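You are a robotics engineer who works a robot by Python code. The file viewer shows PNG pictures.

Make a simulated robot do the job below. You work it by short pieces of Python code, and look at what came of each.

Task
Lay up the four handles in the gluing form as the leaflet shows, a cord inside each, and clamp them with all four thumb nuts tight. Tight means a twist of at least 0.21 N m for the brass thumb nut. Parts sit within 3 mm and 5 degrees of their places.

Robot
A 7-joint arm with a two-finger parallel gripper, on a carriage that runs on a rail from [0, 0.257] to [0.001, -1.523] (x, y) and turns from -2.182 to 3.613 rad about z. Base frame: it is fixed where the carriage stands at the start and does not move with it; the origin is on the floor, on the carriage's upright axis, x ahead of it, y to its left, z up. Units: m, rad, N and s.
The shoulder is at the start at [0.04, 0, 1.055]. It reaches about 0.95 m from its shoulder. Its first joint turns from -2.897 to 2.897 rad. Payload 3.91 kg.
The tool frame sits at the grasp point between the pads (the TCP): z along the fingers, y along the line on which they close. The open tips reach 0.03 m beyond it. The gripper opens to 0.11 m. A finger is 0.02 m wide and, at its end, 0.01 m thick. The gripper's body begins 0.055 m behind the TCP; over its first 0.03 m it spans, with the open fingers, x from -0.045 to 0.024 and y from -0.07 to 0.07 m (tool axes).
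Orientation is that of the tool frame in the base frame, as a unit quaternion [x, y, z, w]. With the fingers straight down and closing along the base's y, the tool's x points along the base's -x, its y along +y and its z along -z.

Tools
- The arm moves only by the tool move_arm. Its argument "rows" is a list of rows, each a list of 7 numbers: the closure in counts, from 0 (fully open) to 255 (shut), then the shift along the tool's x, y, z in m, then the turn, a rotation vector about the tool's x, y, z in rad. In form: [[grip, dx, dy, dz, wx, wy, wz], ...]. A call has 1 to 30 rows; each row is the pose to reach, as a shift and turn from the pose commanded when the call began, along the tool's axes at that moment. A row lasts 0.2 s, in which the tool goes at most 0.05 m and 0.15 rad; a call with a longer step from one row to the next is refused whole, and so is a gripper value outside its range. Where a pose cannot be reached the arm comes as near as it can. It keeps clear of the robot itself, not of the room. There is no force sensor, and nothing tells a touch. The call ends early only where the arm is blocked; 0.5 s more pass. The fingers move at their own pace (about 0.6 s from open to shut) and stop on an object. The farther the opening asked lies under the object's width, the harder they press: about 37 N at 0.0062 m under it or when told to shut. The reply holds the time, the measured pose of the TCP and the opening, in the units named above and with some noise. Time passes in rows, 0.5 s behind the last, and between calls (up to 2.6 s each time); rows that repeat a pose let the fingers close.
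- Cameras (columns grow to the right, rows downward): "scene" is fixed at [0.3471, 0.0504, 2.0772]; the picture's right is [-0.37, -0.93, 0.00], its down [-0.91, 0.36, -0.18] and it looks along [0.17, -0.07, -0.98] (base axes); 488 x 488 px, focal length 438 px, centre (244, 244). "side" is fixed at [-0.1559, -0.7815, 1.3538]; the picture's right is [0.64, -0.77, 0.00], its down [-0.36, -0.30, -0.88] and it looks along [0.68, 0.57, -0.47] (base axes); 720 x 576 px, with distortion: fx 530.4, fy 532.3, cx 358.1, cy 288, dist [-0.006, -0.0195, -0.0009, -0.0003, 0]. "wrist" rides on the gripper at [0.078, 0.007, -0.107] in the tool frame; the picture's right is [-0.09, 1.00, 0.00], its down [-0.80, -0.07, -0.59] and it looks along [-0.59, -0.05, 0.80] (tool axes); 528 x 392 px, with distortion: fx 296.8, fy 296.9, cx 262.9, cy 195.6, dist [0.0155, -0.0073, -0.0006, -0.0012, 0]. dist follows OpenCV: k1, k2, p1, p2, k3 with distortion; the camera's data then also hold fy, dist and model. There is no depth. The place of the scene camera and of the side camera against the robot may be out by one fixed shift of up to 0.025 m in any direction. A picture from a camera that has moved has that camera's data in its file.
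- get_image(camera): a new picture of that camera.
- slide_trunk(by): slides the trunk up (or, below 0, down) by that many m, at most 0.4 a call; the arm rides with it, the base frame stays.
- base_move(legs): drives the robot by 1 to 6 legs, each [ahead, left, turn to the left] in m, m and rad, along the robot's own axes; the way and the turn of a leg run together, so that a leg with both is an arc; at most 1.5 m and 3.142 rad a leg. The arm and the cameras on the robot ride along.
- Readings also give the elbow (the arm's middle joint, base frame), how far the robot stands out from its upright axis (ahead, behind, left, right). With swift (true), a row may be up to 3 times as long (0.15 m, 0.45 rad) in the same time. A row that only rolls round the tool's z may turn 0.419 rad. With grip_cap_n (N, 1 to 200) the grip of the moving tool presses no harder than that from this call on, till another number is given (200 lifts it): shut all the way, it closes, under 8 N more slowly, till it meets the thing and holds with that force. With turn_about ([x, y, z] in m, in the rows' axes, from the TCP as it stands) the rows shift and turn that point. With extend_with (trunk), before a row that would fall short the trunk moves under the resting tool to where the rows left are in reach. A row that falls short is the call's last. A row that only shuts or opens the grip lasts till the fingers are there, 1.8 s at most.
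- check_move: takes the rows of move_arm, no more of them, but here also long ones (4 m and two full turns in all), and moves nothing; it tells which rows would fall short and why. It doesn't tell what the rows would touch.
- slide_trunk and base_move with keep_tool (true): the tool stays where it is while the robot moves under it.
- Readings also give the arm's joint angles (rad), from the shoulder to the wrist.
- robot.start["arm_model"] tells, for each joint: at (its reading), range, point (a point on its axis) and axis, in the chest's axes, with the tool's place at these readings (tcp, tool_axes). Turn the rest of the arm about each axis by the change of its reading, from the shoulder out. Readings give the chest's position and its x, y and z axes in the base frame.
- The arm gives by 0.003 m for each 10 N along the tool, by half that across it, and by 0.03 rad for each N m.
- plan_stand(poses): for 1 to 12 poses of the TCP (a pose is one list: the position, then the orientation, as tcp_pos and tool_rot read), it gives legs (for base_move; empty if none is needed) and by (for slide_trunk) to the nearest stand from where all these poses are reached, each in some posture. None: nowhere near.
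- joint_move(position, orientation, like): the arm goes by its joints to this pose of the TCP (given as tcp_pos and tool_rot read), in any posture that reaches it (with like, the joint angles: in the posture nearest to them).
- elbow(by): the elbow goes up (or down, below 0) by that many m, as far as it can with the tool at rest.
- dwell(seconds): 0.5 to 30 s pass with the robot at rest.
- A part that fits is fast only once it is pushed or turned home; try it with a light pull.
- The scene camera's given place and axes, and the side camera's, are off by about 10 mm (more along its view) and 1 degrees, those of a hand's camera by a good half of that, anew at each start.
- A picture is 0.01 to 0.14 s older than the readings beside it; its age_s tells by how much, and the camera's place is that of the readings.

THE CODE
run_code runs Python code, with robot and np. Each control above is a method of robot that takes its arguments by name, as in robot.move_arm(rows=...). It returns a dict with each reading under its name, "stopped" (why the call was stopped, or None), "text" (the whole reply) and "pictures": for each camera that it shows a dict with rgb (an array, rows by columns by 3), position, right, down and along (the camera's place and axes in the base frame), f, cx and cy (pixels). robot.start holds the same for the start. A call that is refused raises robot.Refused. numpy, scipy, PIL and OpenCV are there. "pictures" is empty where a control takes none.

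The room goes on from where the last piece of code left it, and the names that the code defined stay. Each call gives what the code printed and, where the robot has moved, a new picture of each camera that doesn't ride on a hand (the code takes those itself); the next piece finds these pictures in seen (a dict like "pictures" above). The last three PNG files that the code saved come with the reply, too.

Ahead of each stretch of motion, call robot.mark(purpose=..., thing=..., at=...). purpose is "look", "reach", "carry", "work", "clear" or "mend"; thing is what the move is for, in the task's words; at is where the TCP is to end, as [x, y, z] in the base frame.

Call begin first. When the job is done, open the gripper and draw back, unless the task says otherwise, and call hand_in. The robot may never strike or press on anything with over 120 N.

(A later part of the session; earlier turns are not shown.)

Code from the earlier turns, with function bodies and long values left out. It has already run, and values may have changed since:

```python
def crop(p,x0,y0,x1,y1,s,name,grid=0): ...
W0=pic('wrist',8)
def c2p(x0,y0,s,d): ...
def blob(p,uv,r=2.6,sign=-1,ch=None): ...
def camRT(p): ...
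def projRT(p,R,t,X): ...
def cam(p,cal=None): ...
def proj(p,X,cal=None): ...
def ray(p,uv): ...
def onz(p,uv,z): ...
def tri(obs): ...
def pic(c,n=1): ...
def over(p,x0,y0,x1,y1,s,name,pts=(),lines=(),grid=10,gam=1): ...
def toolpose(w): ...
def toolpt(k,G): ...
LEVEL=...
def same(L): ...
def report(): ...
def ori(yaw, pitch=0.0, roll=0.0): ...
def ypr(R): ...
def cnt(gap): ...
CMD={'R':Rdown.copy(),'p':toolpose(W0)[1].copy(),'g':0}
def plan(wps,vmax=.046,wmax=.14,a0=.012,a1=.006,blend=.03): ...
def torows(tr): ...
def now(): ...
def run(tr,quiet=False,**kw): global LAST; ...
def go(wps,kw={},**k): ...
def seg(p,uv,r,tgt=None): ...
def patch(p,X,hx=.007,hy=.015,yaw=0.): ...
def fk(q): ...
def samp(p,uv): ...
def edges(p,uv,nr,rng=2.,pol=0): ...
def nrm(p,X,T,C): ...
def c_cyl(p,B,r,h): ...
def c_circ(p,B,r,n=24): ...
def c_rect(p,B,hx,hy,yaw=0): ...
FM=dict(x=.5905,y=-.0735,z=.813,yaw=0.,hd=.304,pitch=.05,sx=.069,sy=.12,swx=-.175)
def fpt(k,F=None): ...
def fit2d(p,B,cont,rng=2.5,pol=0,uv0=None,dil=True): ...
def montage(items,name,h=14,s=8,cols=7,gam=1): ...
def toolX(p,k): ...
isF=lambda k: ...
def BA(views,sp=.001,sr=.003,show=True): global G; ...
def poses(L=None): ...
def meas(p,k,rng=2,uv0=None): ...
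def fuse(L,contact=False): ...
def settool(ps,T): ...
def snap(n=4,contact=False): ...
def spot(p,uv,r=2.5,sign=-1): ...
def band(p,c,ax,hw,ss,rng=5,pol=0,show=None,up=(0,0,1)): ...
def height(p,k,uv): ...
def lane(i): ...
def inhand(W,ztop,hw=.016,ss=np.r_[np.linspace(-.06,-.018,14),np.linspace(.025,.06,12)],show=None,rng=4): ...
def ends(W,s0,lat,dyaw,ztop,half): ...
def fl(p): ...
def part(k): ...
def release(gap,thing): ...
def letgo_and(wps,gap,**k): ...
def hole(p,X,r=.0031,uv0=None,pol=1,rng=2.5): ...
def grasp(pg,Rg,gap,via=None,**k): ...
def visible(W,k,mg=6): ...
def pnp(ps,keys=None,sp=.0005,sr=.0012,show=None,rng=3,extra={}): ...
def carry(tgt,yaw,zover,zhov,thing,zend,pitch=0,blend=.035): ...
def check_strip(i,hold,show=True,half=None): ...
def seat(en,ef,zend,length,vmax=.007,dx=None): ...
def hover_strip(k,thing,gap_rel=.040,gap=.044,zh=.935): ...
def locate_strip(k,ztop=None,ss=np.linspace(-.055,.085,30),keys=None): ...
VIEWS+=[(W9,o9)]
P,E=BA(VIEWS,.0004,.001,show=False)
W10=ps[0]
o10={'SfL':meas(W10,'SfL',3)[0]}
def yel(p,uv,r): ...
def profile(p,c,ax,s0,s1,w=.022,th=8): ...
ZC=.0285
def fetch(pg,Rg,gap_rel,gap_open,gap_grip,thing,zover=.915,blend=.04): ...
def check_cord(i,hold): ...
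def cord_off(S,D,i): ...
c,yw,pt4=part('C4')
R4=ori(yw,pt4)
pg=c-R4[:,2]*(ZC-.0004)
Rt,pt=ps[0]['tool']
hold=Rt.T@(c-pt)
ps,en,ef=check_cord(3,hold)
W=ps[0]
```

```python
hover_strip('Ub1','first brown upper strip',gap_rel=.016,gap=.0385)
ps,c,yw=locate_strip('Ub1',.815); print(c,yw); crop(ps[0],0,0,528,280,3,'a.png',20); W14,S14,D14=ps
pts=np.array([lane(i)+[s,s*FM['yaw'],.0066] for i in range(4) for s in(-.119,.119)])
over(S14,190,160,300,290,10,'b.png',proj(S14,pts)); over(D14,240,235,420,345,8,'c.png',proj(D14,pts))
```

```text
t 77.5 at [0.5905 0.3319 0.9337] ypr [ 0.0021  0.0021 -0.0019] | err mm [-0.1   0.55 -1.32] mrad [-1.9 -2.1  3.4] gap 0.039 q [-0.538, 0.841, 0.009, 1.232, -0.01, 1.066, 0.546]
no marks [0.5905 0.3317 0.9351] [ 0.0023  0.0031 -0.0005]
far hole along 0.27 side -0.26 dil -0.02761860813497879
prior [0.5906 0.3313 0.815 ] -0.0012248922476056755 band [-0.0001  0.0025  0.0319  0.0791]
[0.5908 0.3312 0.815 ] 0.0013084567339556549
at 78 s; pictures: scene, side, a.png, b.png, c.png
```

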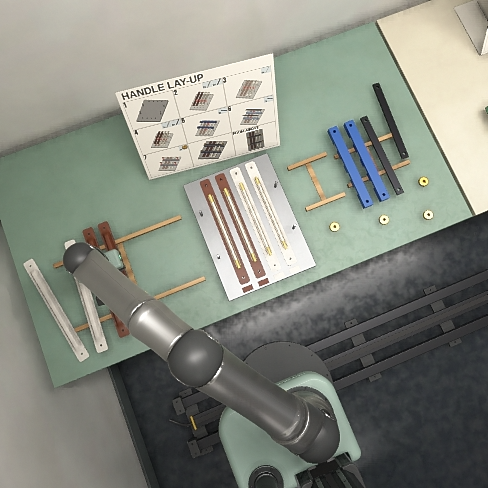

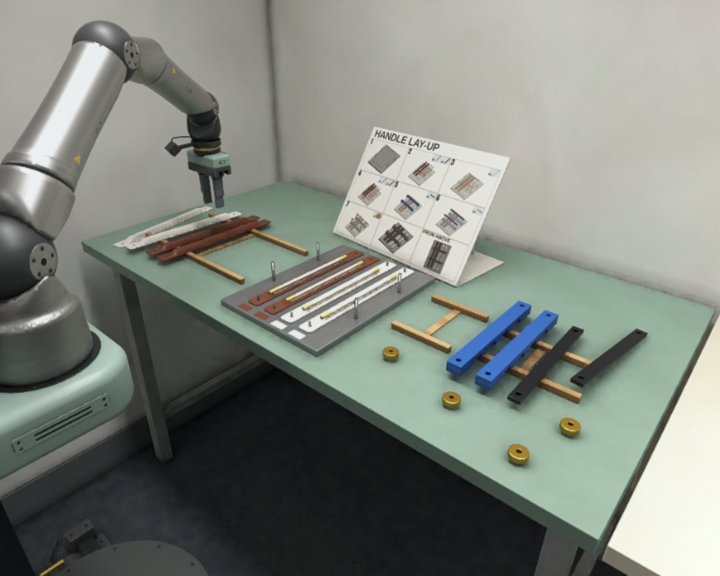

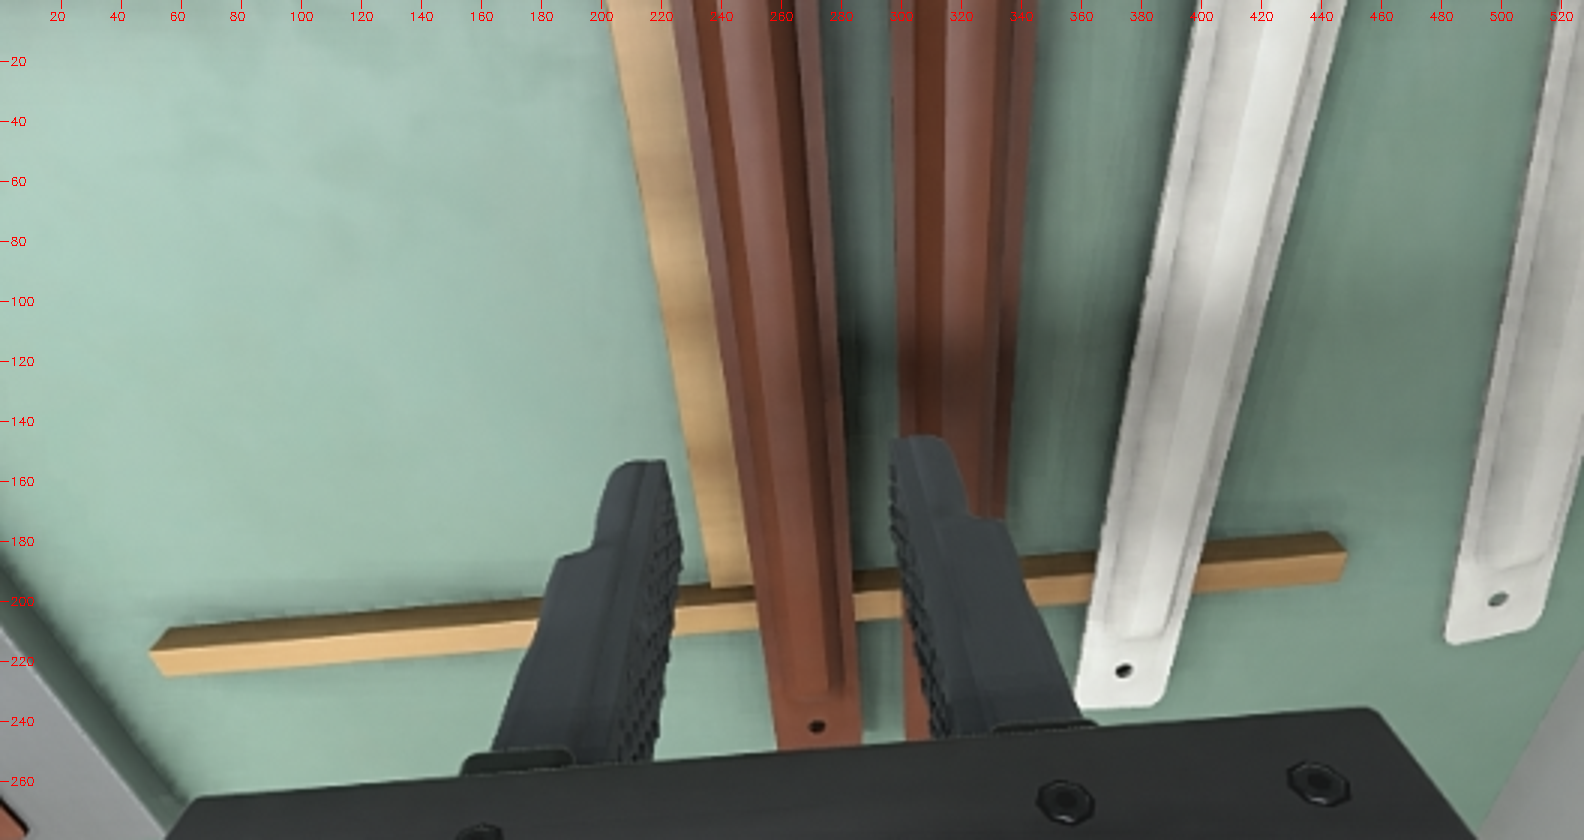

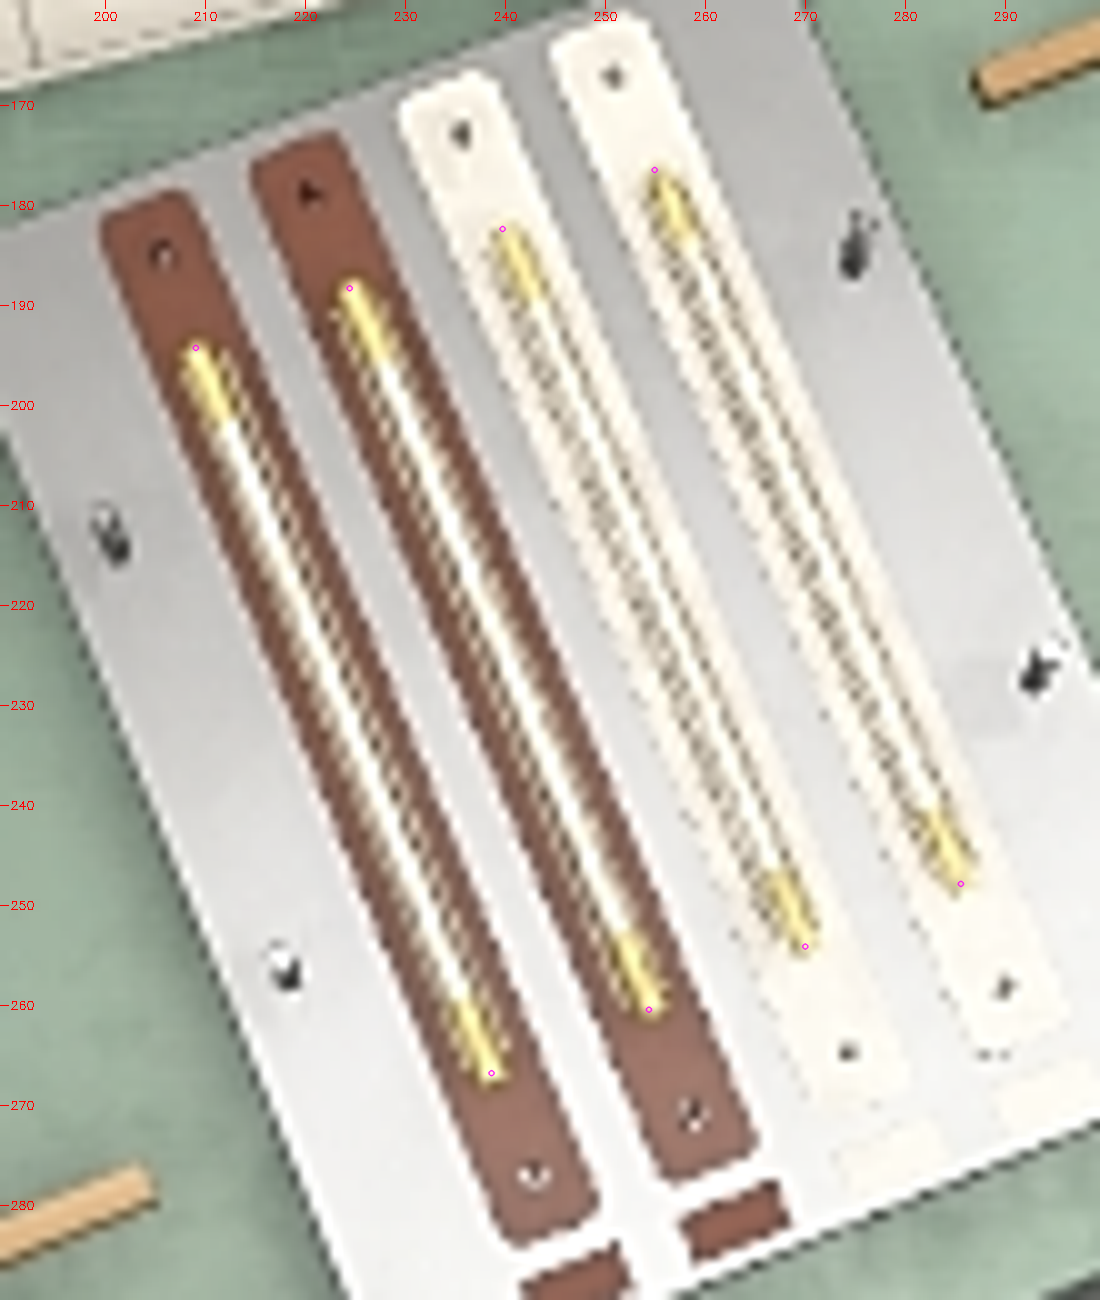

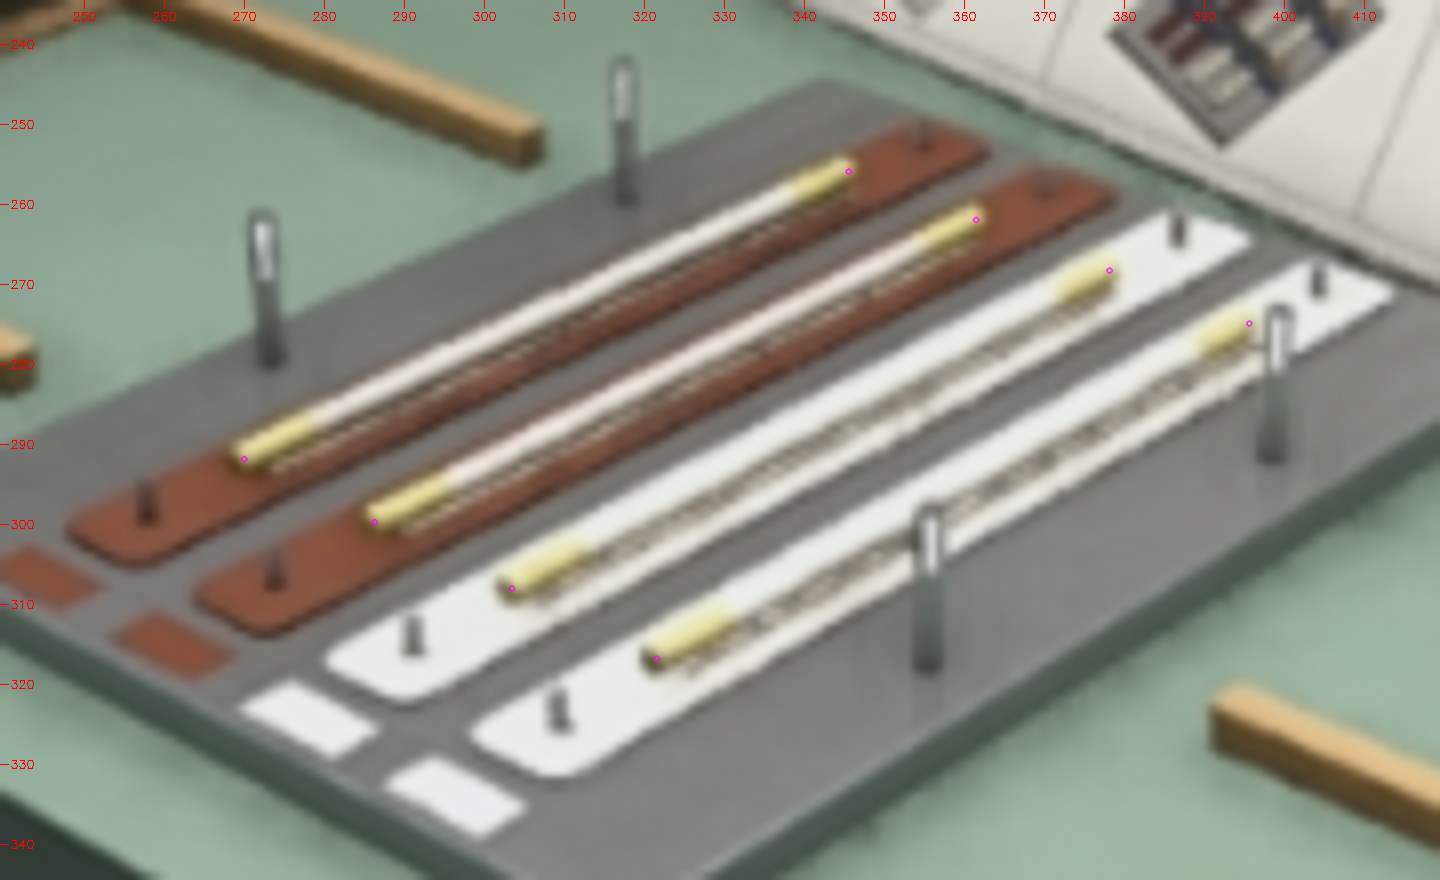

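```python
o14={}
for k in ('Ub1f','Uw1f','Uw2f'): o14[k]=hole(W14,P[k],rng=3.5)[0]; print(k,o14[k]-proj(W14,P[k])[0],onz(W14,o14[k],P[k][2])-P[k])
grasp([c[0],c[1]-.0002,.8426],ori(yw),.027); poses()
ps=snap(); pnp(ps); Rt,pt=ps[0]['tool']; hold=Rt.T@(c-pt); print('hold',hold,inhand(ps[0],hold[2]))
crop(ps[0],0,0,528,280,2,'a.png',20)
```

```text
Ub1f [0.0079 0.1555] [ 0.0002 -0.      0.    ]
Uw1f [-0.3282  0.2634] [ 0.0003 -0.0003  0.    ]
Uw2f [-0.5601 -0.7383] [-0.0011 -0.001   0.    ]
t 79.9 at [0.5911 0.3321 0.8419] ypr [ 0.003   0.0003 -0.0017] | err mm [ 0.25  1.17 -0.66] mrad [-1.7 -0.3  1.7] gap 0.0308 q [-0.538, 0.97, 0.007, 1.262, -0.01, 0.908, 0.546]
cmd [0.5908 0.331  0.8426] [ 0.0013 -0.      0.    ] 
 cam [0.5911 0.3321 0.8419] [ 0.003   0.0003 -0.0017] 
 fk  [0.5907 0.3311 0.8424] [ 0.0021  0.0025 -0.001 ] 
 rd  [0.5912 0.3303 0.8437] [0.002 0.004 0.002]
miss SnR
no marks [0.5908 0.331  0.8426] [ 0.0022  0.0023 -0.0005]
hold [0.0001 0.0001 0.0276] [ 0.0001 -0.0004  0.0318  0.0986]
at 80 s; pictures: scene, side, a.png
```

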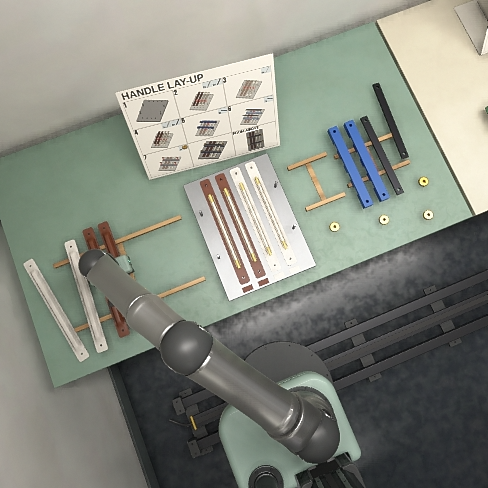

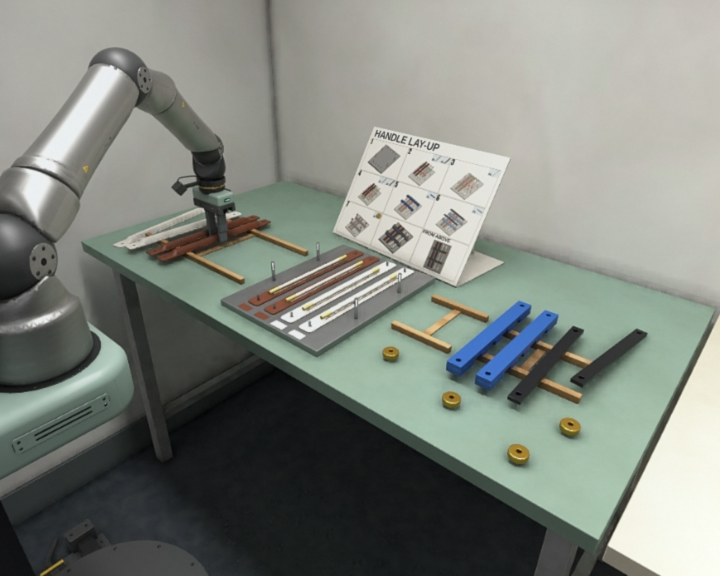

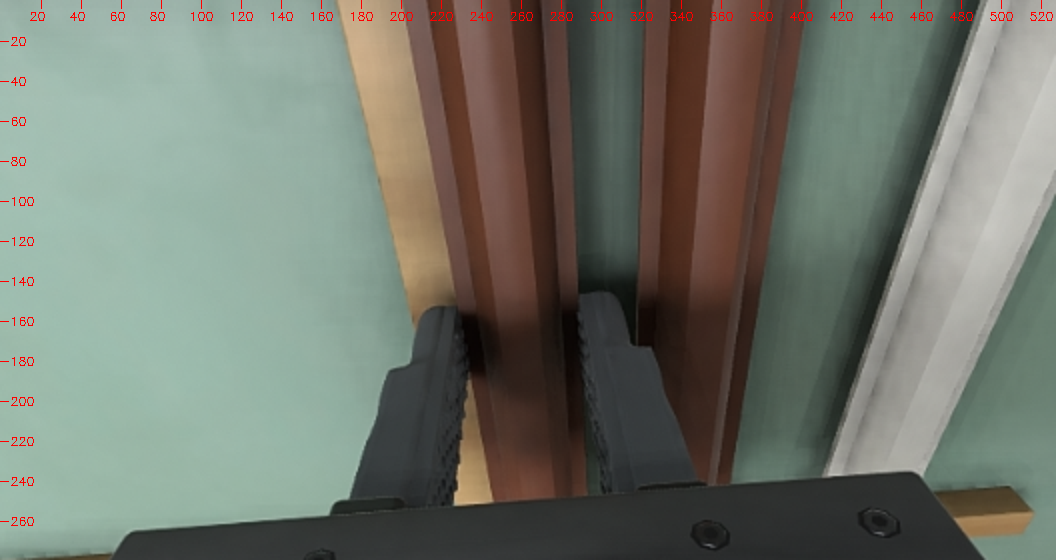

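```python
carry(lane(1)+[hold[0]-.0002,0,0],FM['yaw'],.925,.8645,'first brown upper strip',.847); poses()
ps,en,ef=check_strip(1,hold); crop(ps[0],0,0,528,280,2,'a.png',20)
print([np.round(band(ps[0],lane(i)+[0,0,.0028],[1,FM['yaw'],0],.016,np.linspace(-.05,-.01,12),rng=2),4) for i in (0,2)])
```

```text
t 83.7 at [ 0.6017 -0.0478  0.8635] ypr [ 0.003   0.0009 -0.002 ] | err mm [ 0.47 -0.03 -1.02] mrad [-2.  -0.9  1.7] gap 0.0308 q [0.077, 0.757, -0.012, 1.628, 0.012, 0.752, -0.096]
cmd [ 0.6012 -0.0477  0.8645] [ 0.0013 -0.      0.    ] 
 cam [ 0.6017 -0.0478  0.8635] [ 0.003   0.0009 -0.002 ] 
 fk  [ 0.602  -0.0482  0.8644] [ 0.0015  0.0046 -0.0005] 
 rd  [ 0.6015 -0.0487  0.8642] [0.002 0.004 0.002]
pnp ['SfL', 'SfR'] corr [-0.13 -0.15 -0.22 -0.54  0.12  0.39] res px [-0.01 -0.04  0.    0.02] -> [ 0.6015 -0.0482  0.8641] [ 0.0022  0.0036 -0.0007]
in hand [ 0.0001 -0.0007  0.0318  0.1099] hole-pin mm [ 0.1844 -0.4751 22.8906] [ 0.1824 -0.4025 23.9733]
side seen-predicted px [ 0.6 -0.1]
side seen-predicted px [ 0.  -1.2]
scene seen-predicted px [0.  1.2]
[array([-0.0008,  0.0006,  0.0323,  0.0809]), array([ 0.0007, -0.0012,  0.0318,  0.0527])]
at 84 s; pictures: scene, side, m.png, a.png
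```

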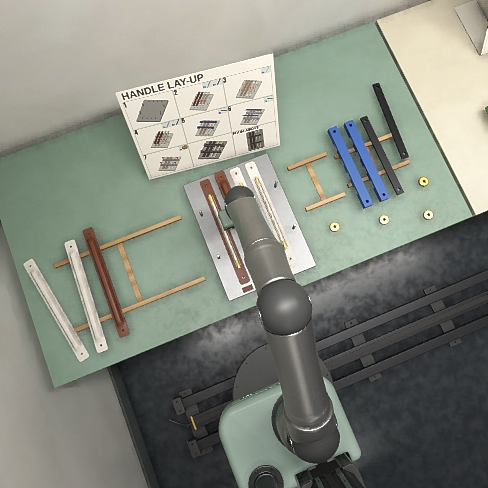

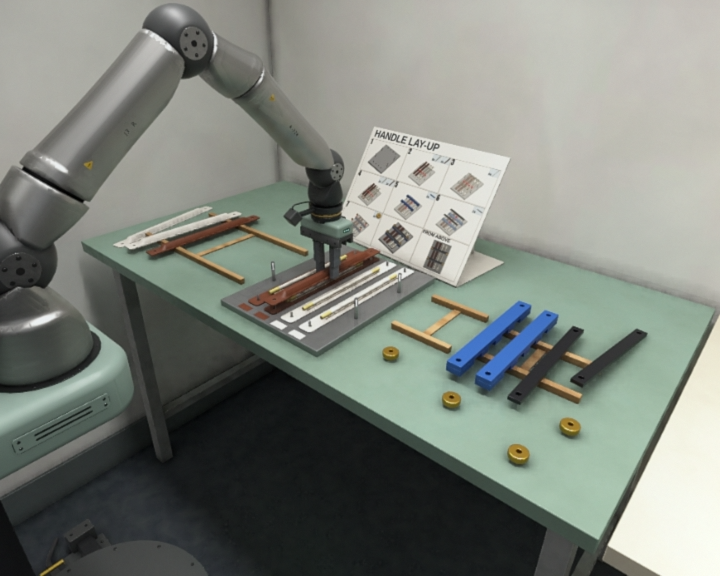

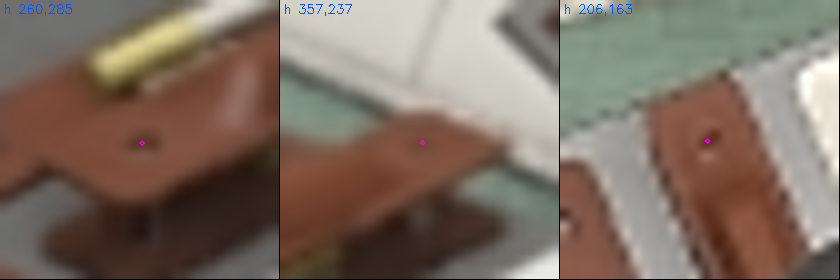

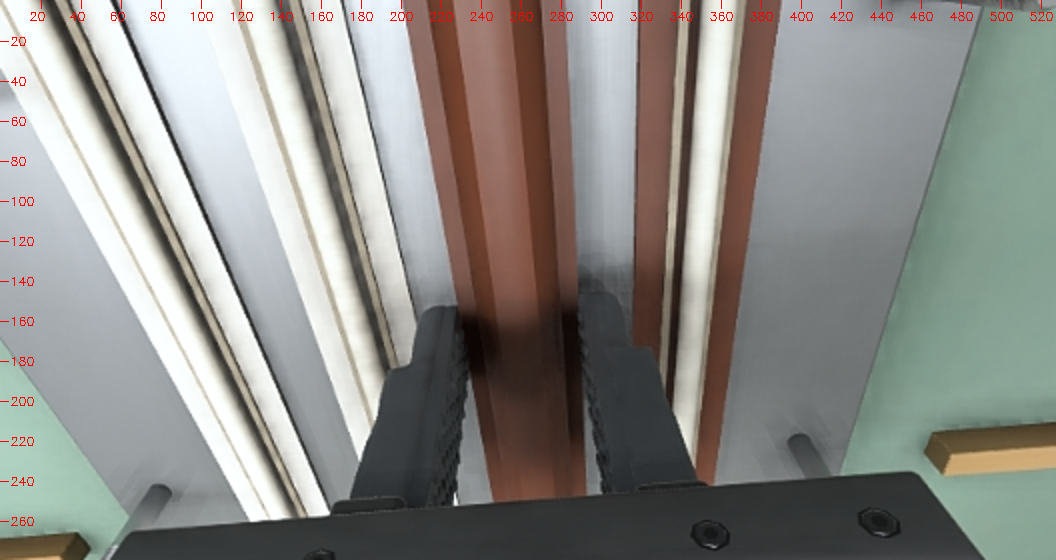

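```python
seat(en,ef,.8470,FM['hd'],dx=[-.0002,0,0]); poses()
ps=snap(); print(inhand(ps[0],hold[2])); crop(ps[2],230,220,430,350,7,'b.png',10)
```

```text
trim [-0.18  0.44] -0.2
t 84.9 at [ 0.6012 -0.0476  0.8477] ypr [ 0.0024  0.0016 -0.0002] | err mm [ 0.32 -0.33  0.73] mrad [-0.2 -1.6  1.3] gap 0.0308 q [0.075, 0.787, -0.012, 1.632, 0.012, 0.721, -0.094]
cmd [ 0.6009 -0.0473  0.847 ] [ 0.0011 -0.      0.    ] 
 cam [ 0.6012 -0.0476  0.8477] [ 0.0024  0.0016 -0.0002] 
 fk  [ 0.6006 -0.0471  0.8465] [ 0.0015  0.0016 -0.0007] 
 rd  [ 0.6014 -0.0469  0.8478] [0.002 0.004 0.002]
[ 0.     -0.0005  0.032   0.0908]
at 85 s; pictures: scene, side, b.png
```

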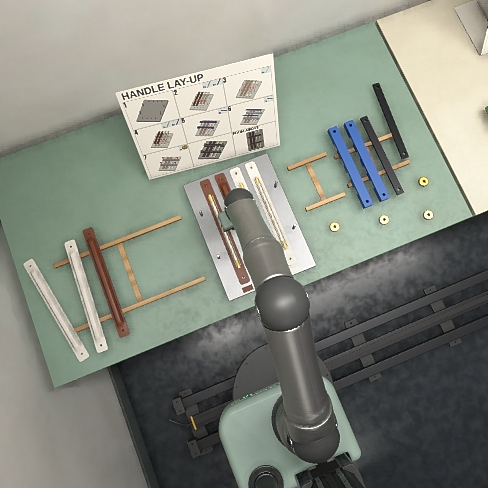

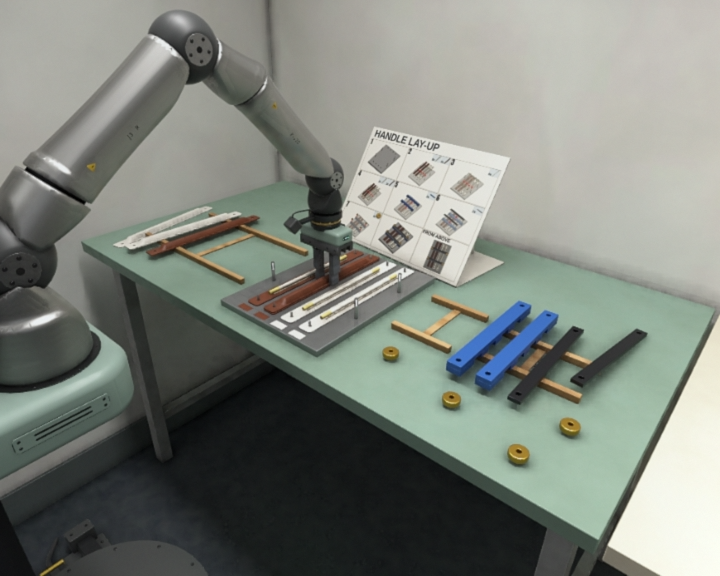

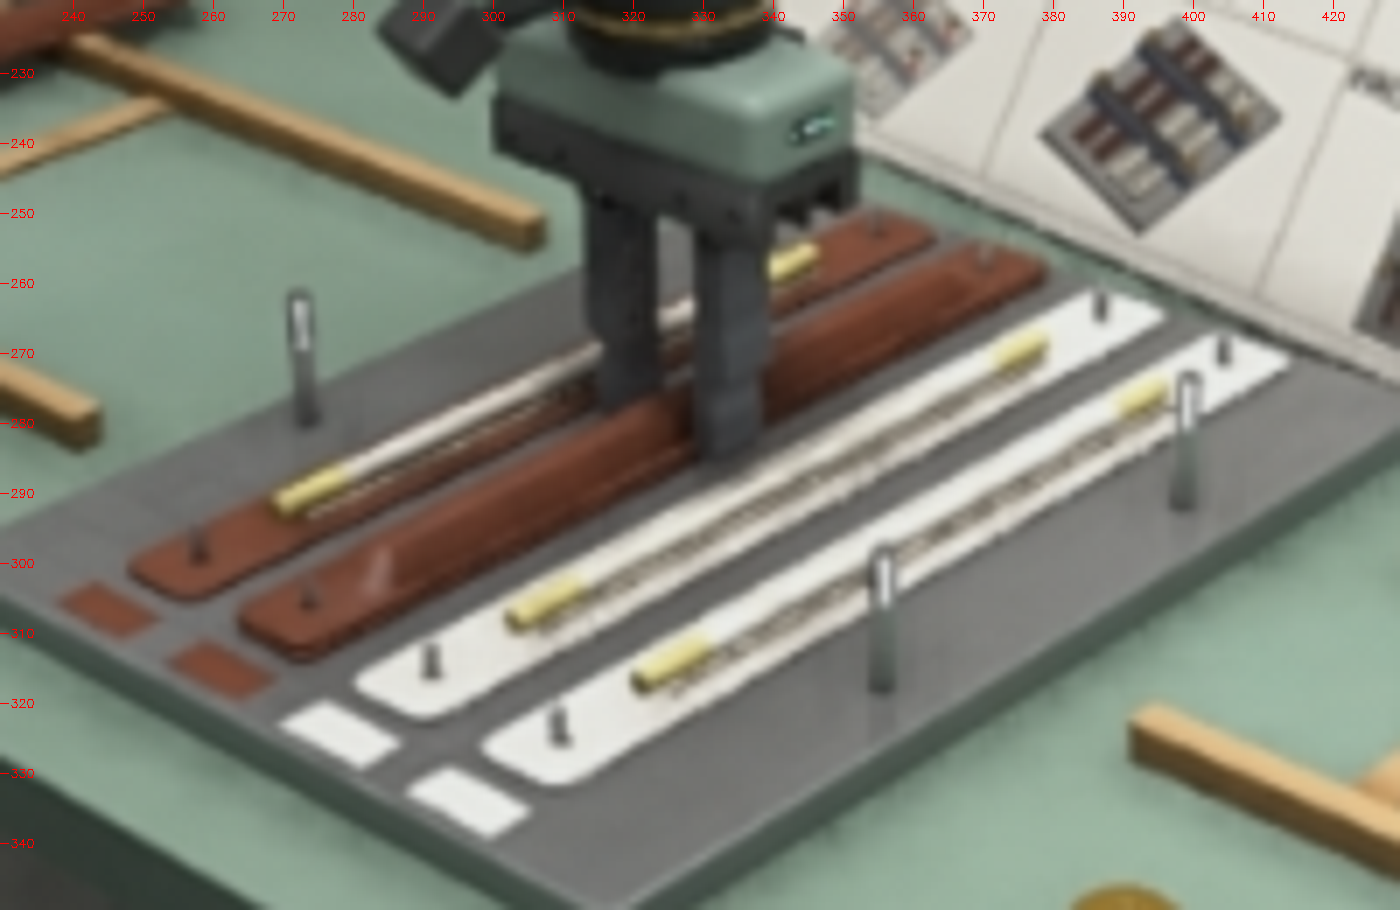

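```python
VIEWS+=[(W10,o10),(W14,o14)]; LEVEL.append(['Uw2f','Uw2n']); Pc={k:P[k] for k in P if k[0]=='C'}
P,E=BA(VIEWS,.0004,.001,show=False); print({k:round(float(v),5) for k,v in FM.items()})
for k in ('Ub2','Uw1','Uw2'): print(k,part(k))
c,yw,_=part('Ub2'); c[2]=.815
fetch([c[0],c[1],.8428],ori(yw),.039,.043,.027,'second brown upper strip',zover=.92,blend=.045); poses()
ps=snap(); Rt,pt=ps[0]['tool']; hold=Rt.T@(c-pt); print('hold',hold,inhand(ps[0],hold[2]))
crop(ps[0],0,0,528,280,2,'a.png',20); W15=ps[0]
```

```text
{'x': 0.60141, 'y': -0.07281, 'z': 0.81305, 'yaw': 0.00119, 'hd': 0.30429, 'pitch': 0.05003, 'sx': 0.07005, 'sy': 0.11998, 'swx': -0.18616}
Ub2 (array([0.5906, 0.379 , 0.815 ]), np.float64(1.544603422643334e-05), np.float64(-0.0002882433005533875))
Uw1 (array([0.5745, 0.445 , 0.8149]), np.float64(-0.03266700345848021), np.float64(7.657964280994306e-05))
Uw2 (array([0.5706, 0.5434, 0.8007]), np.float64(0.19811503907880446), np.float64(0.00030356138732317504))
t 89.9 at [0.5889 0.3793 0.844 ] ypr [ 0.0023  0.0026 -0.0012] | err mm [-1.72  0.35  1.21] mrad [-1.2 -2.6  2.3] gap 0.0308 q [-0.6, 1.037, 0.007, 1.117, -0.01, 0.986, 0.607]
cmd [0.5906 0.379  0.8428] [ 0. -0.  0.] 
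 cam [0.5889 0.3793 0.844 ] [ 0.0023  0.0026 -0.0012] 
 fk  [0.5903 0.3788 0.8441] [ 0.0021  0.0027 -0.001 ] 
 rd  [0.5914 0.3785 0.844 ] [ 0.002  0.004 -0.   ]
hold [-0.0001  0.0002  0.0287] [ 0.0001 -0.0003  0.0318  0.099 ]
at 90 s; pictures: scene, side, a.png
```

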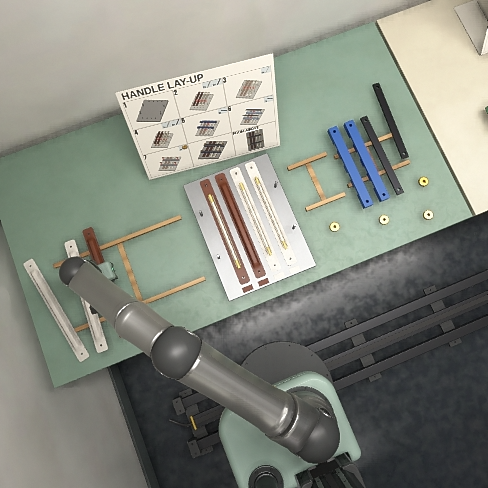

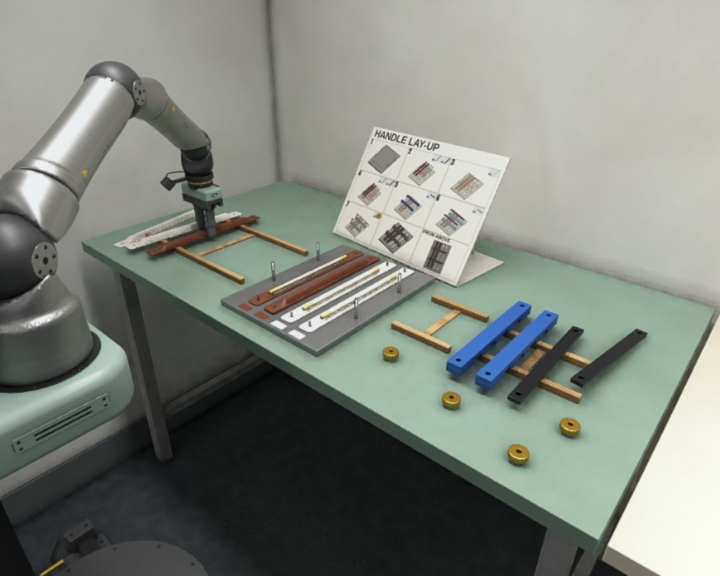

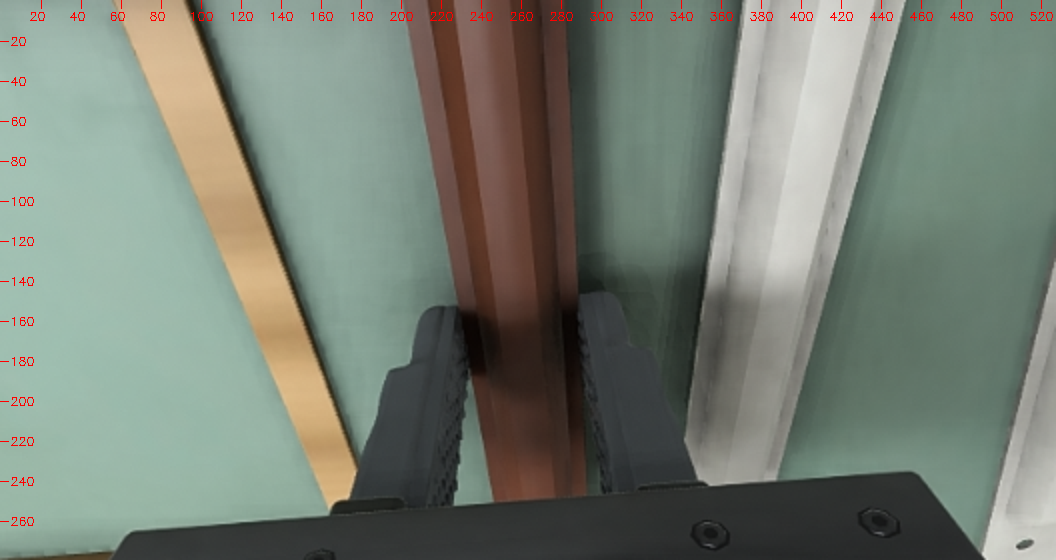

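```python
carry(lane(0)+[hold[0]-.0002,0,0],FM['yaw'],.925,.8650,'second brown upper strip',.847); poses()
ps,en,ef=check_strip(0,hold)
print([np.round(band(ps[0],lane(i)+[0,0,.0055 if i==1 else .0028],[1,FM['yaw'],0],.016,np.linspace(-.05,-.01,12),rng=2),4) for i in (1,2)])
```

```text
t 93.6 at [0.6023 0.0034 0.864 ] ypr [ 0.0023  0.0007 -0.002 ] | err mm [ 1.29  1.13 -1.03] mrad [-2.  -0.7  1.2] gap 0.0308 q [-0.01, 0.752, -0.01, 1.639, 0.009, 0.749, -0.003]
cmd [0.601  0.0022 0.865 ] [ 0.0012 -0.      0.    ] 
 cam [0.6023 0.0034 0.864 ] [ 0.0023  0.0007 -0.002 ] 
 fk  [0.6007 0.0015 0.8642] [-0.0009  0.0016 -0.0007] 
 rd  [0.6009 0.0022 0.8654] [ 0.002  0.004 -0.   ]
miss SfL
pnp ['SfR'] corr [ 0.58  0.15  0.19 -0.16 -0.19  0.53] res px [0.01 0.03] -> [0.6016 0.0021 0.8648] [ 0.0008  0.002  -0.0009]
in hand [ 0.0001 -0.0006  0.0318  0.0835] hole-pin mm [ 0.4213  0.0979 22.7217] [ 0.4209 -0.2153 23.3443]
side seen-predicted px [ 0.1 -0.3]
side seen-predicted px [-0.2  0.3]
scene seen-predicted px [0.  1.2]
[array([0.0011, 0.0021, 0.0327, 0.1075]), array([ 0.0009, -0.0031,  0.032 ,  0.0563])]
at 94 s; pictures: scene, side, m.png
```

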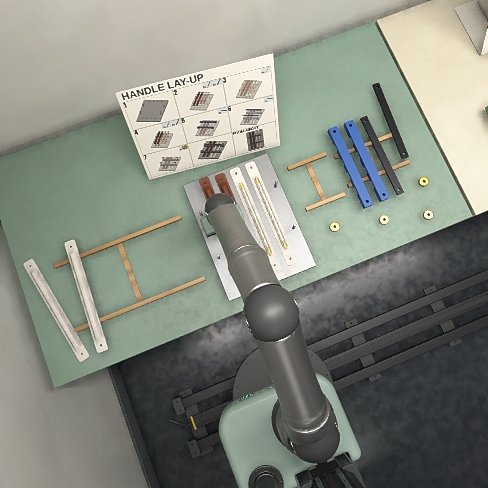

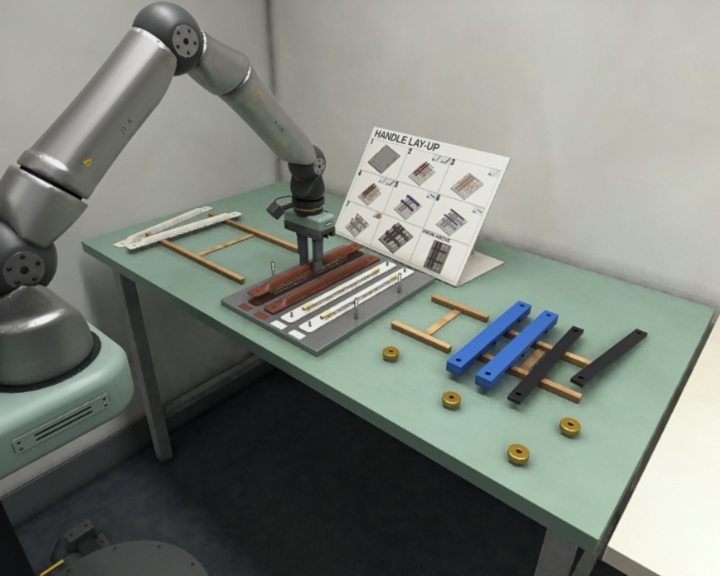

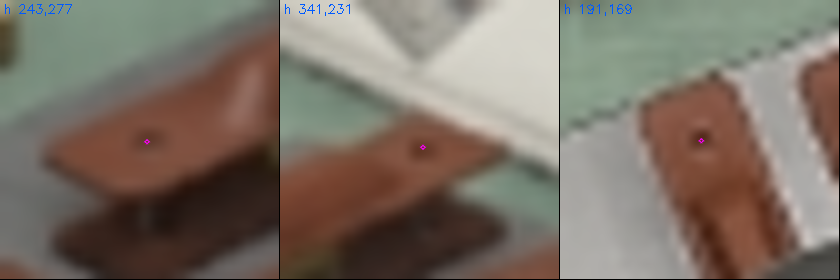

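```python
seat(en,ef,.8468,FM['hd']); poses()
ps=snap(); print(inhand(ps[0],hold[2])); crop(ps[2],220,210,420,345,7,'b.png',10)
```

```text
trim [-0.42  0.06] 1.0
t 94.7 at [0.6009 0.003  0.8468] ypr [ 0.003   0.0005 -0.0013] | err mm [0.29 0.7  0.04] mrad [-1.3 -0.5  0.8] gap 0.0308 q [-0.012, 0.782, -0.01, 1.642, 0.009, 0.716, -0.003]
cmd [0.6006 0.0023 0.8468] [ 0.0022 -0.      0.    ] 
 cam [0.6009 0.003  0.8468] [ 0.003   0.0005 -0.0013] 
 fk  [0.6002 0.0025 0.8466] [ 0.0011  0.0016 -0.0011] 
 rd  [0.5998 0.0008 0.8469] [ 0.002  0.004 -0.   ]
[-0.0001 -0.0015  0.0322  0.1026]
at 95 s; pictures: scene, side, b.png
```

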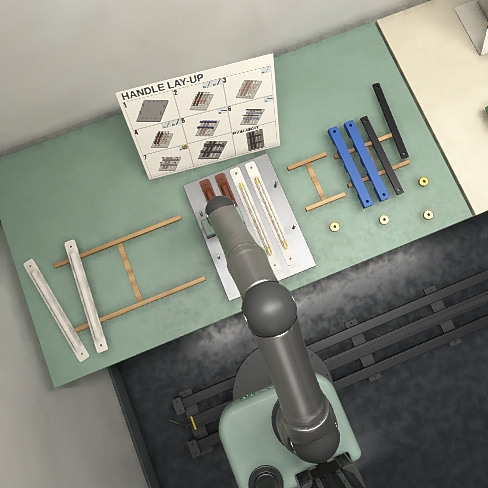

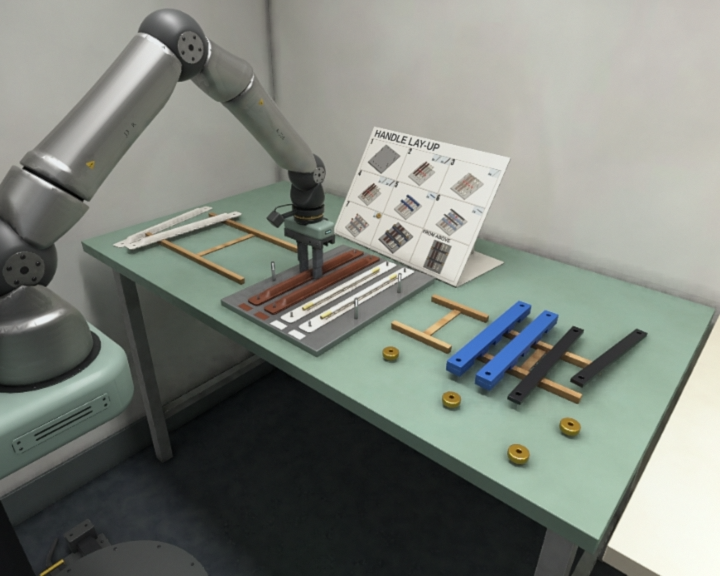

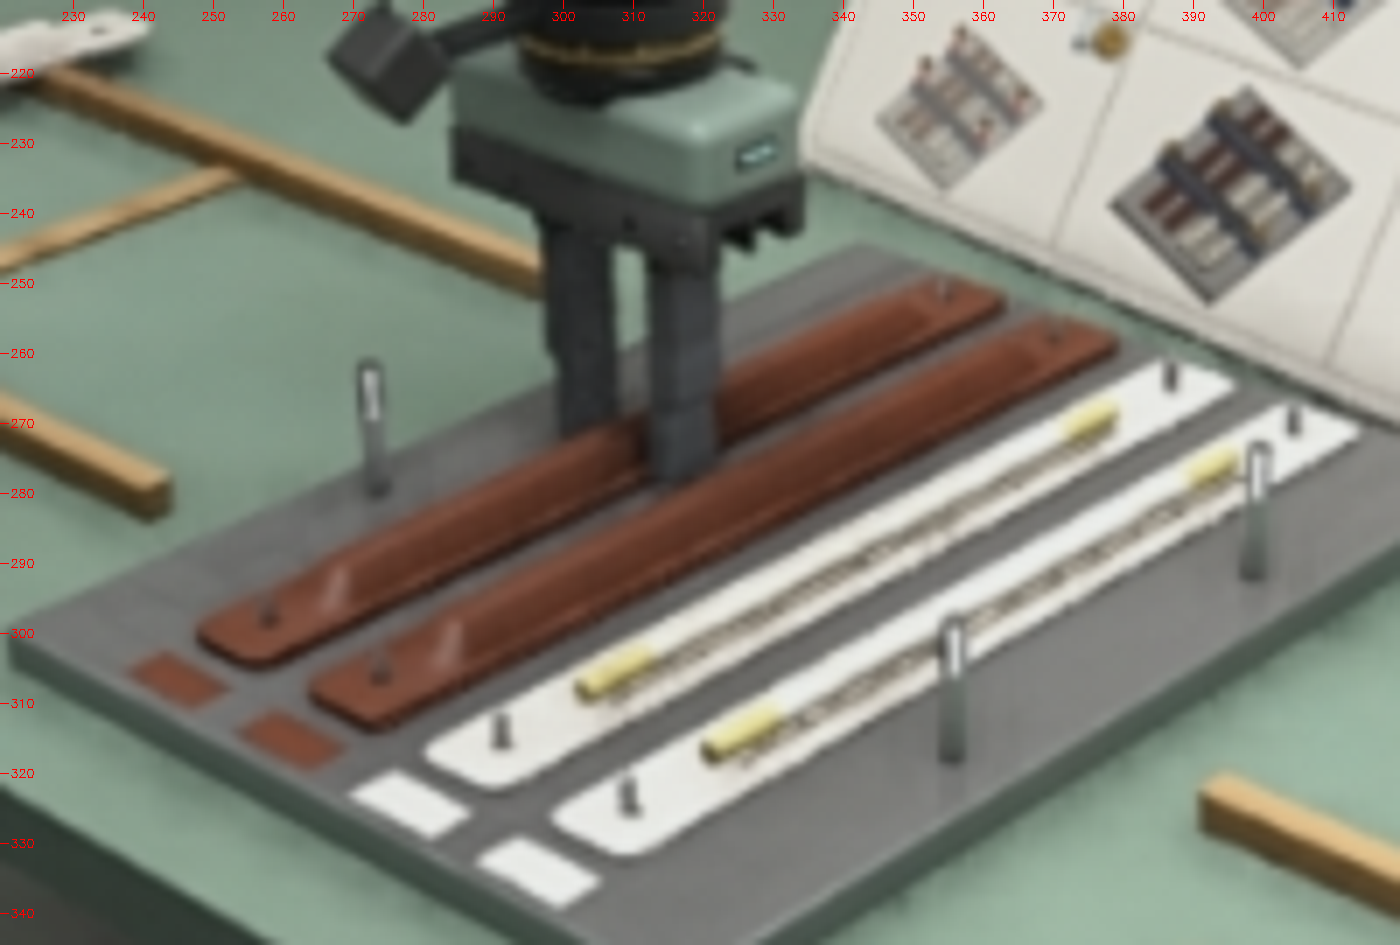

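```python
def chk(wps): return robot.check_move(rows=torows([(np.array(p,float),R,CMD['g']) for p,R in wps]))['text']
c2,yw2,_=part('Uw2'); print('Uw2:',chk([([c2[0],c2[1],.92],ori(yw2)),([c2[0],c2[1],.829],ori(yw2))]))
c,yw,_=part('Uw1'); c[2]=.815
t=chk([([c[0],c[1],.92],ori(yw)),([c[0],c[1],.8428],ori(yw))]); print('Uw1:',t); assert 'every row' in t
fetch([c[0],c[1],.8425],ori(yw),.039,.043,.027,'first white upper strip',zover=.92,blend=.045); poses()
ps=snap(); Rt,pt=ps[0]['tool']; hold=Rt.T@(c-pt); print('hold',hold,inhand(ps[0],hold[2]))
crop(ps[0],0,0,528,280,2,'a.png',20); W16=ps[0]
```

```text
Uw2: would fall short: row 1, 2 (row 1: the arm is stretched; short by 0.027 m and 0.017 rad; no clear posture reaches the last pose from here; it does with the tool turned by [0.436, -0.297, 0.0] rad about the base axes; with extend_with the robot looks for a place from which the rows are in reach)
Uw1: every row is in reach
t 99.7 at [0.5729 0.4453 0.8413] ypr [-0.0356 -0.006   0.0008] | err mm [-1.68  0.2  -1.17] mrad [ 1.  6. -3.] gap 0.0308 q [-0.691, 1.133, 0.003, 0.927, 0.0, 1.086, 0.728]
cmd [0.5745 0.445  0.8425] [-0.0327 -0.      0.    ] 
 cam [0.5729 0.4453 0.8413] [-0.0356 -0.006   0.0008] 
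 fk  [0.5746 0.444  0.841 ] [-0.0357 -0.0051 -0.0009] 
 rd  [0.5759 0.4451 0.8435] [-0.034  -0.0041  0.0039]
hold [-0.0001  0.0005  0.0268] [0.     0.0028 0.0318 0.1033]
at 100 s; pictures: scene, side, a.png
```

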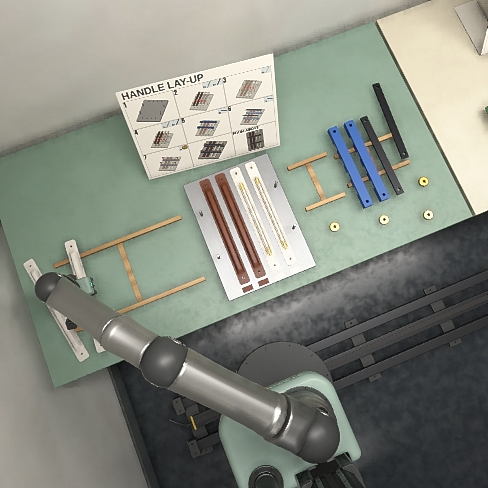

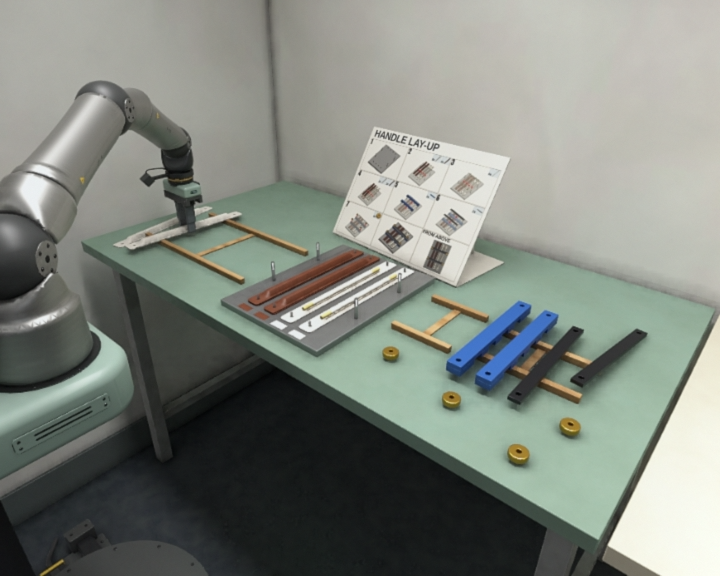

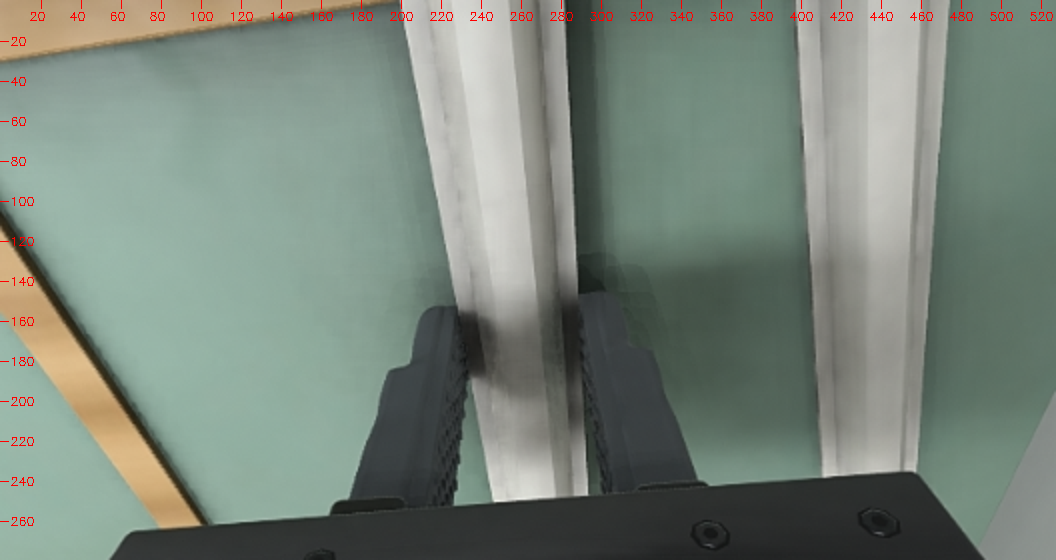

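```python
carry(lane(3)+[hold[0]-.0002,0,0],FM['yaw']-.001,.925,.8640,'first white upper strip',.847,pitch=-.002); poses()
ps,en,ef=check_strip(3,hold)
print([np.round(band(ps[0],lane(i)+[0,0,.0055 if i==1 else .0028],[1,FM['yaw'],0],.016,np.linspace(-.05,-.01,12),rng=2),4) for i in (1,2)])
```

```text
t 104.4 at [ 0.5998 -0.1468  0.8646] ypr [ 0.0049 -0.0047 -0.002 ] | err mm [-1.4   1.02  0.55] mrad [-2.   2.6  4.7] gap 0.0308 q [0.225, 0.791, -0.045, 1.555, 0.042, 0.799, -0.29]
cmd [ 0.6012 -0.1479  0.864 ] [ 0.0002 -0.002   0.    ] 
 cam [ 0.5998 -0.1468  0.8646] [ 0.0049 -0.0047 -0.002 ] 
 fk  [ 0.6009 -0.1471  0.8656] [ 0.004  -0.0029 -0.0012] 
 rd  [ 0.6006 -0.1484  0.8655] [-0.    -0.004 -0.002]
pnp ['SnR', 'SfR'] corr [-0.14 -0.8  -0.96 -0.01  0.5   0.49] res px [-0.03  0.03  0.02 -0.08] -> [ 0.6007 -0.1483  0.8641] [ 0.0036 -0.0038 -0.0014]
in hand [0.0001 0.0035 0.0318 0.1456] hole-pin mm [-0.8205 -1.2904 24.7788] [-0.8283  0.4966 23.6202]
side seen-predicted px [0.1 0. ]
side seen-predicted px [ 0.3 -0.2]
scene seen-predicted px [0.  1.2]
[array([-0.0009,  0.0005,  0.0317,  0.0831]), array([0.0001, 0.0019, 0.0317, 0.0669])]
at 104 s; pictures: scene, side, m.png
```

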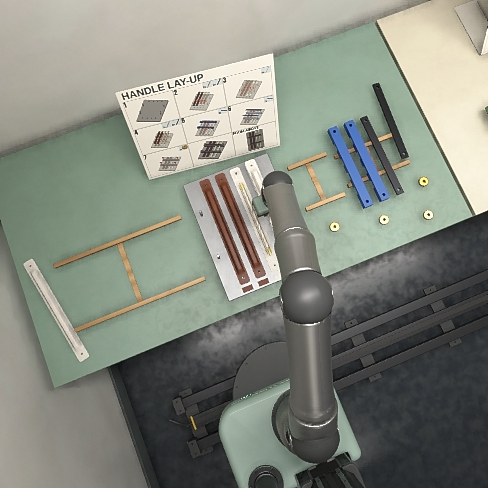

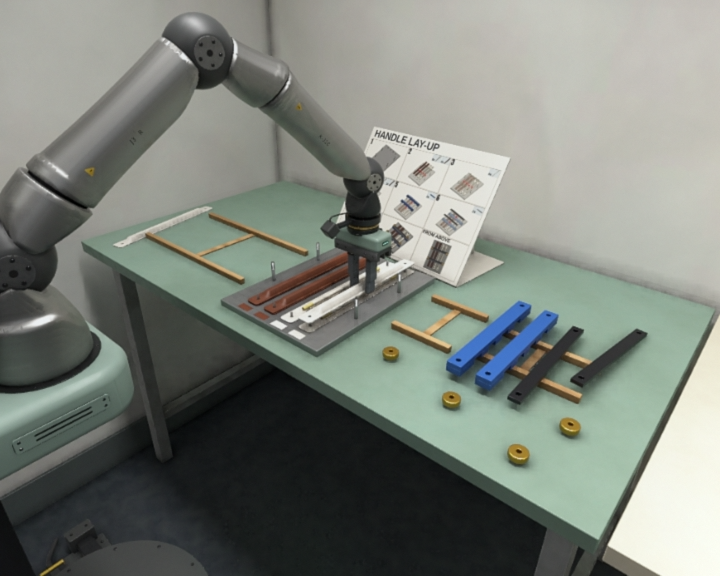

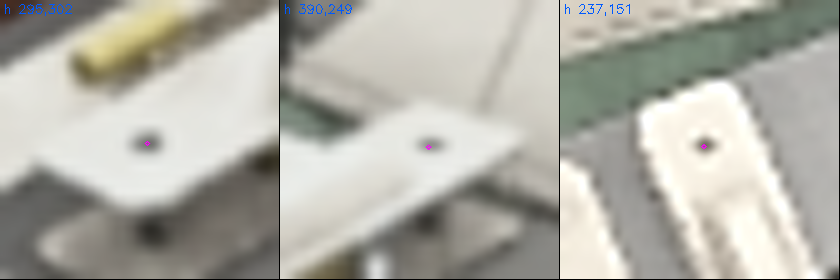

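```python
seat(en*.85,ef*.85,.8468,FM['hd']); poses()
ps=snap(); print(inhand(ps[0],hold[2])); crop(ps[2],240,220,440,360,7,'b.png',10)
```

```text
trim [0.7  0.34] -5.0
t 105.6 at [ 0.6011 -0.147   0.8459] ypr [-0.0044 -0.0036 -0.0032] | err mm [-0.86  0.54 -0.86] mrad [-3.2  1.6  0.4] gap 0.0308 q [0.223, 0.822, -0.047, 1.553, 0.044, 0.77, -0.283]
cmd [ 0.6019 -0.1475  0.8468] [-0.0048 -0.002   0.    ] 
 cam [ 0.6011 -0.147   0.8459] [-0.0044 -0.0036 -0.0032] 
 fk  [ 0.6016 -0.1473  0.8482] [-0.0037 -0.0032 -0.0031] 
 rd  [ 0.6009 -0.147   0.8474] [-0.004 -0.004 -0.004]
[0.     0.0025 0.0317 0.1004]
at 106 s; pictures: scene, side, b.png
```

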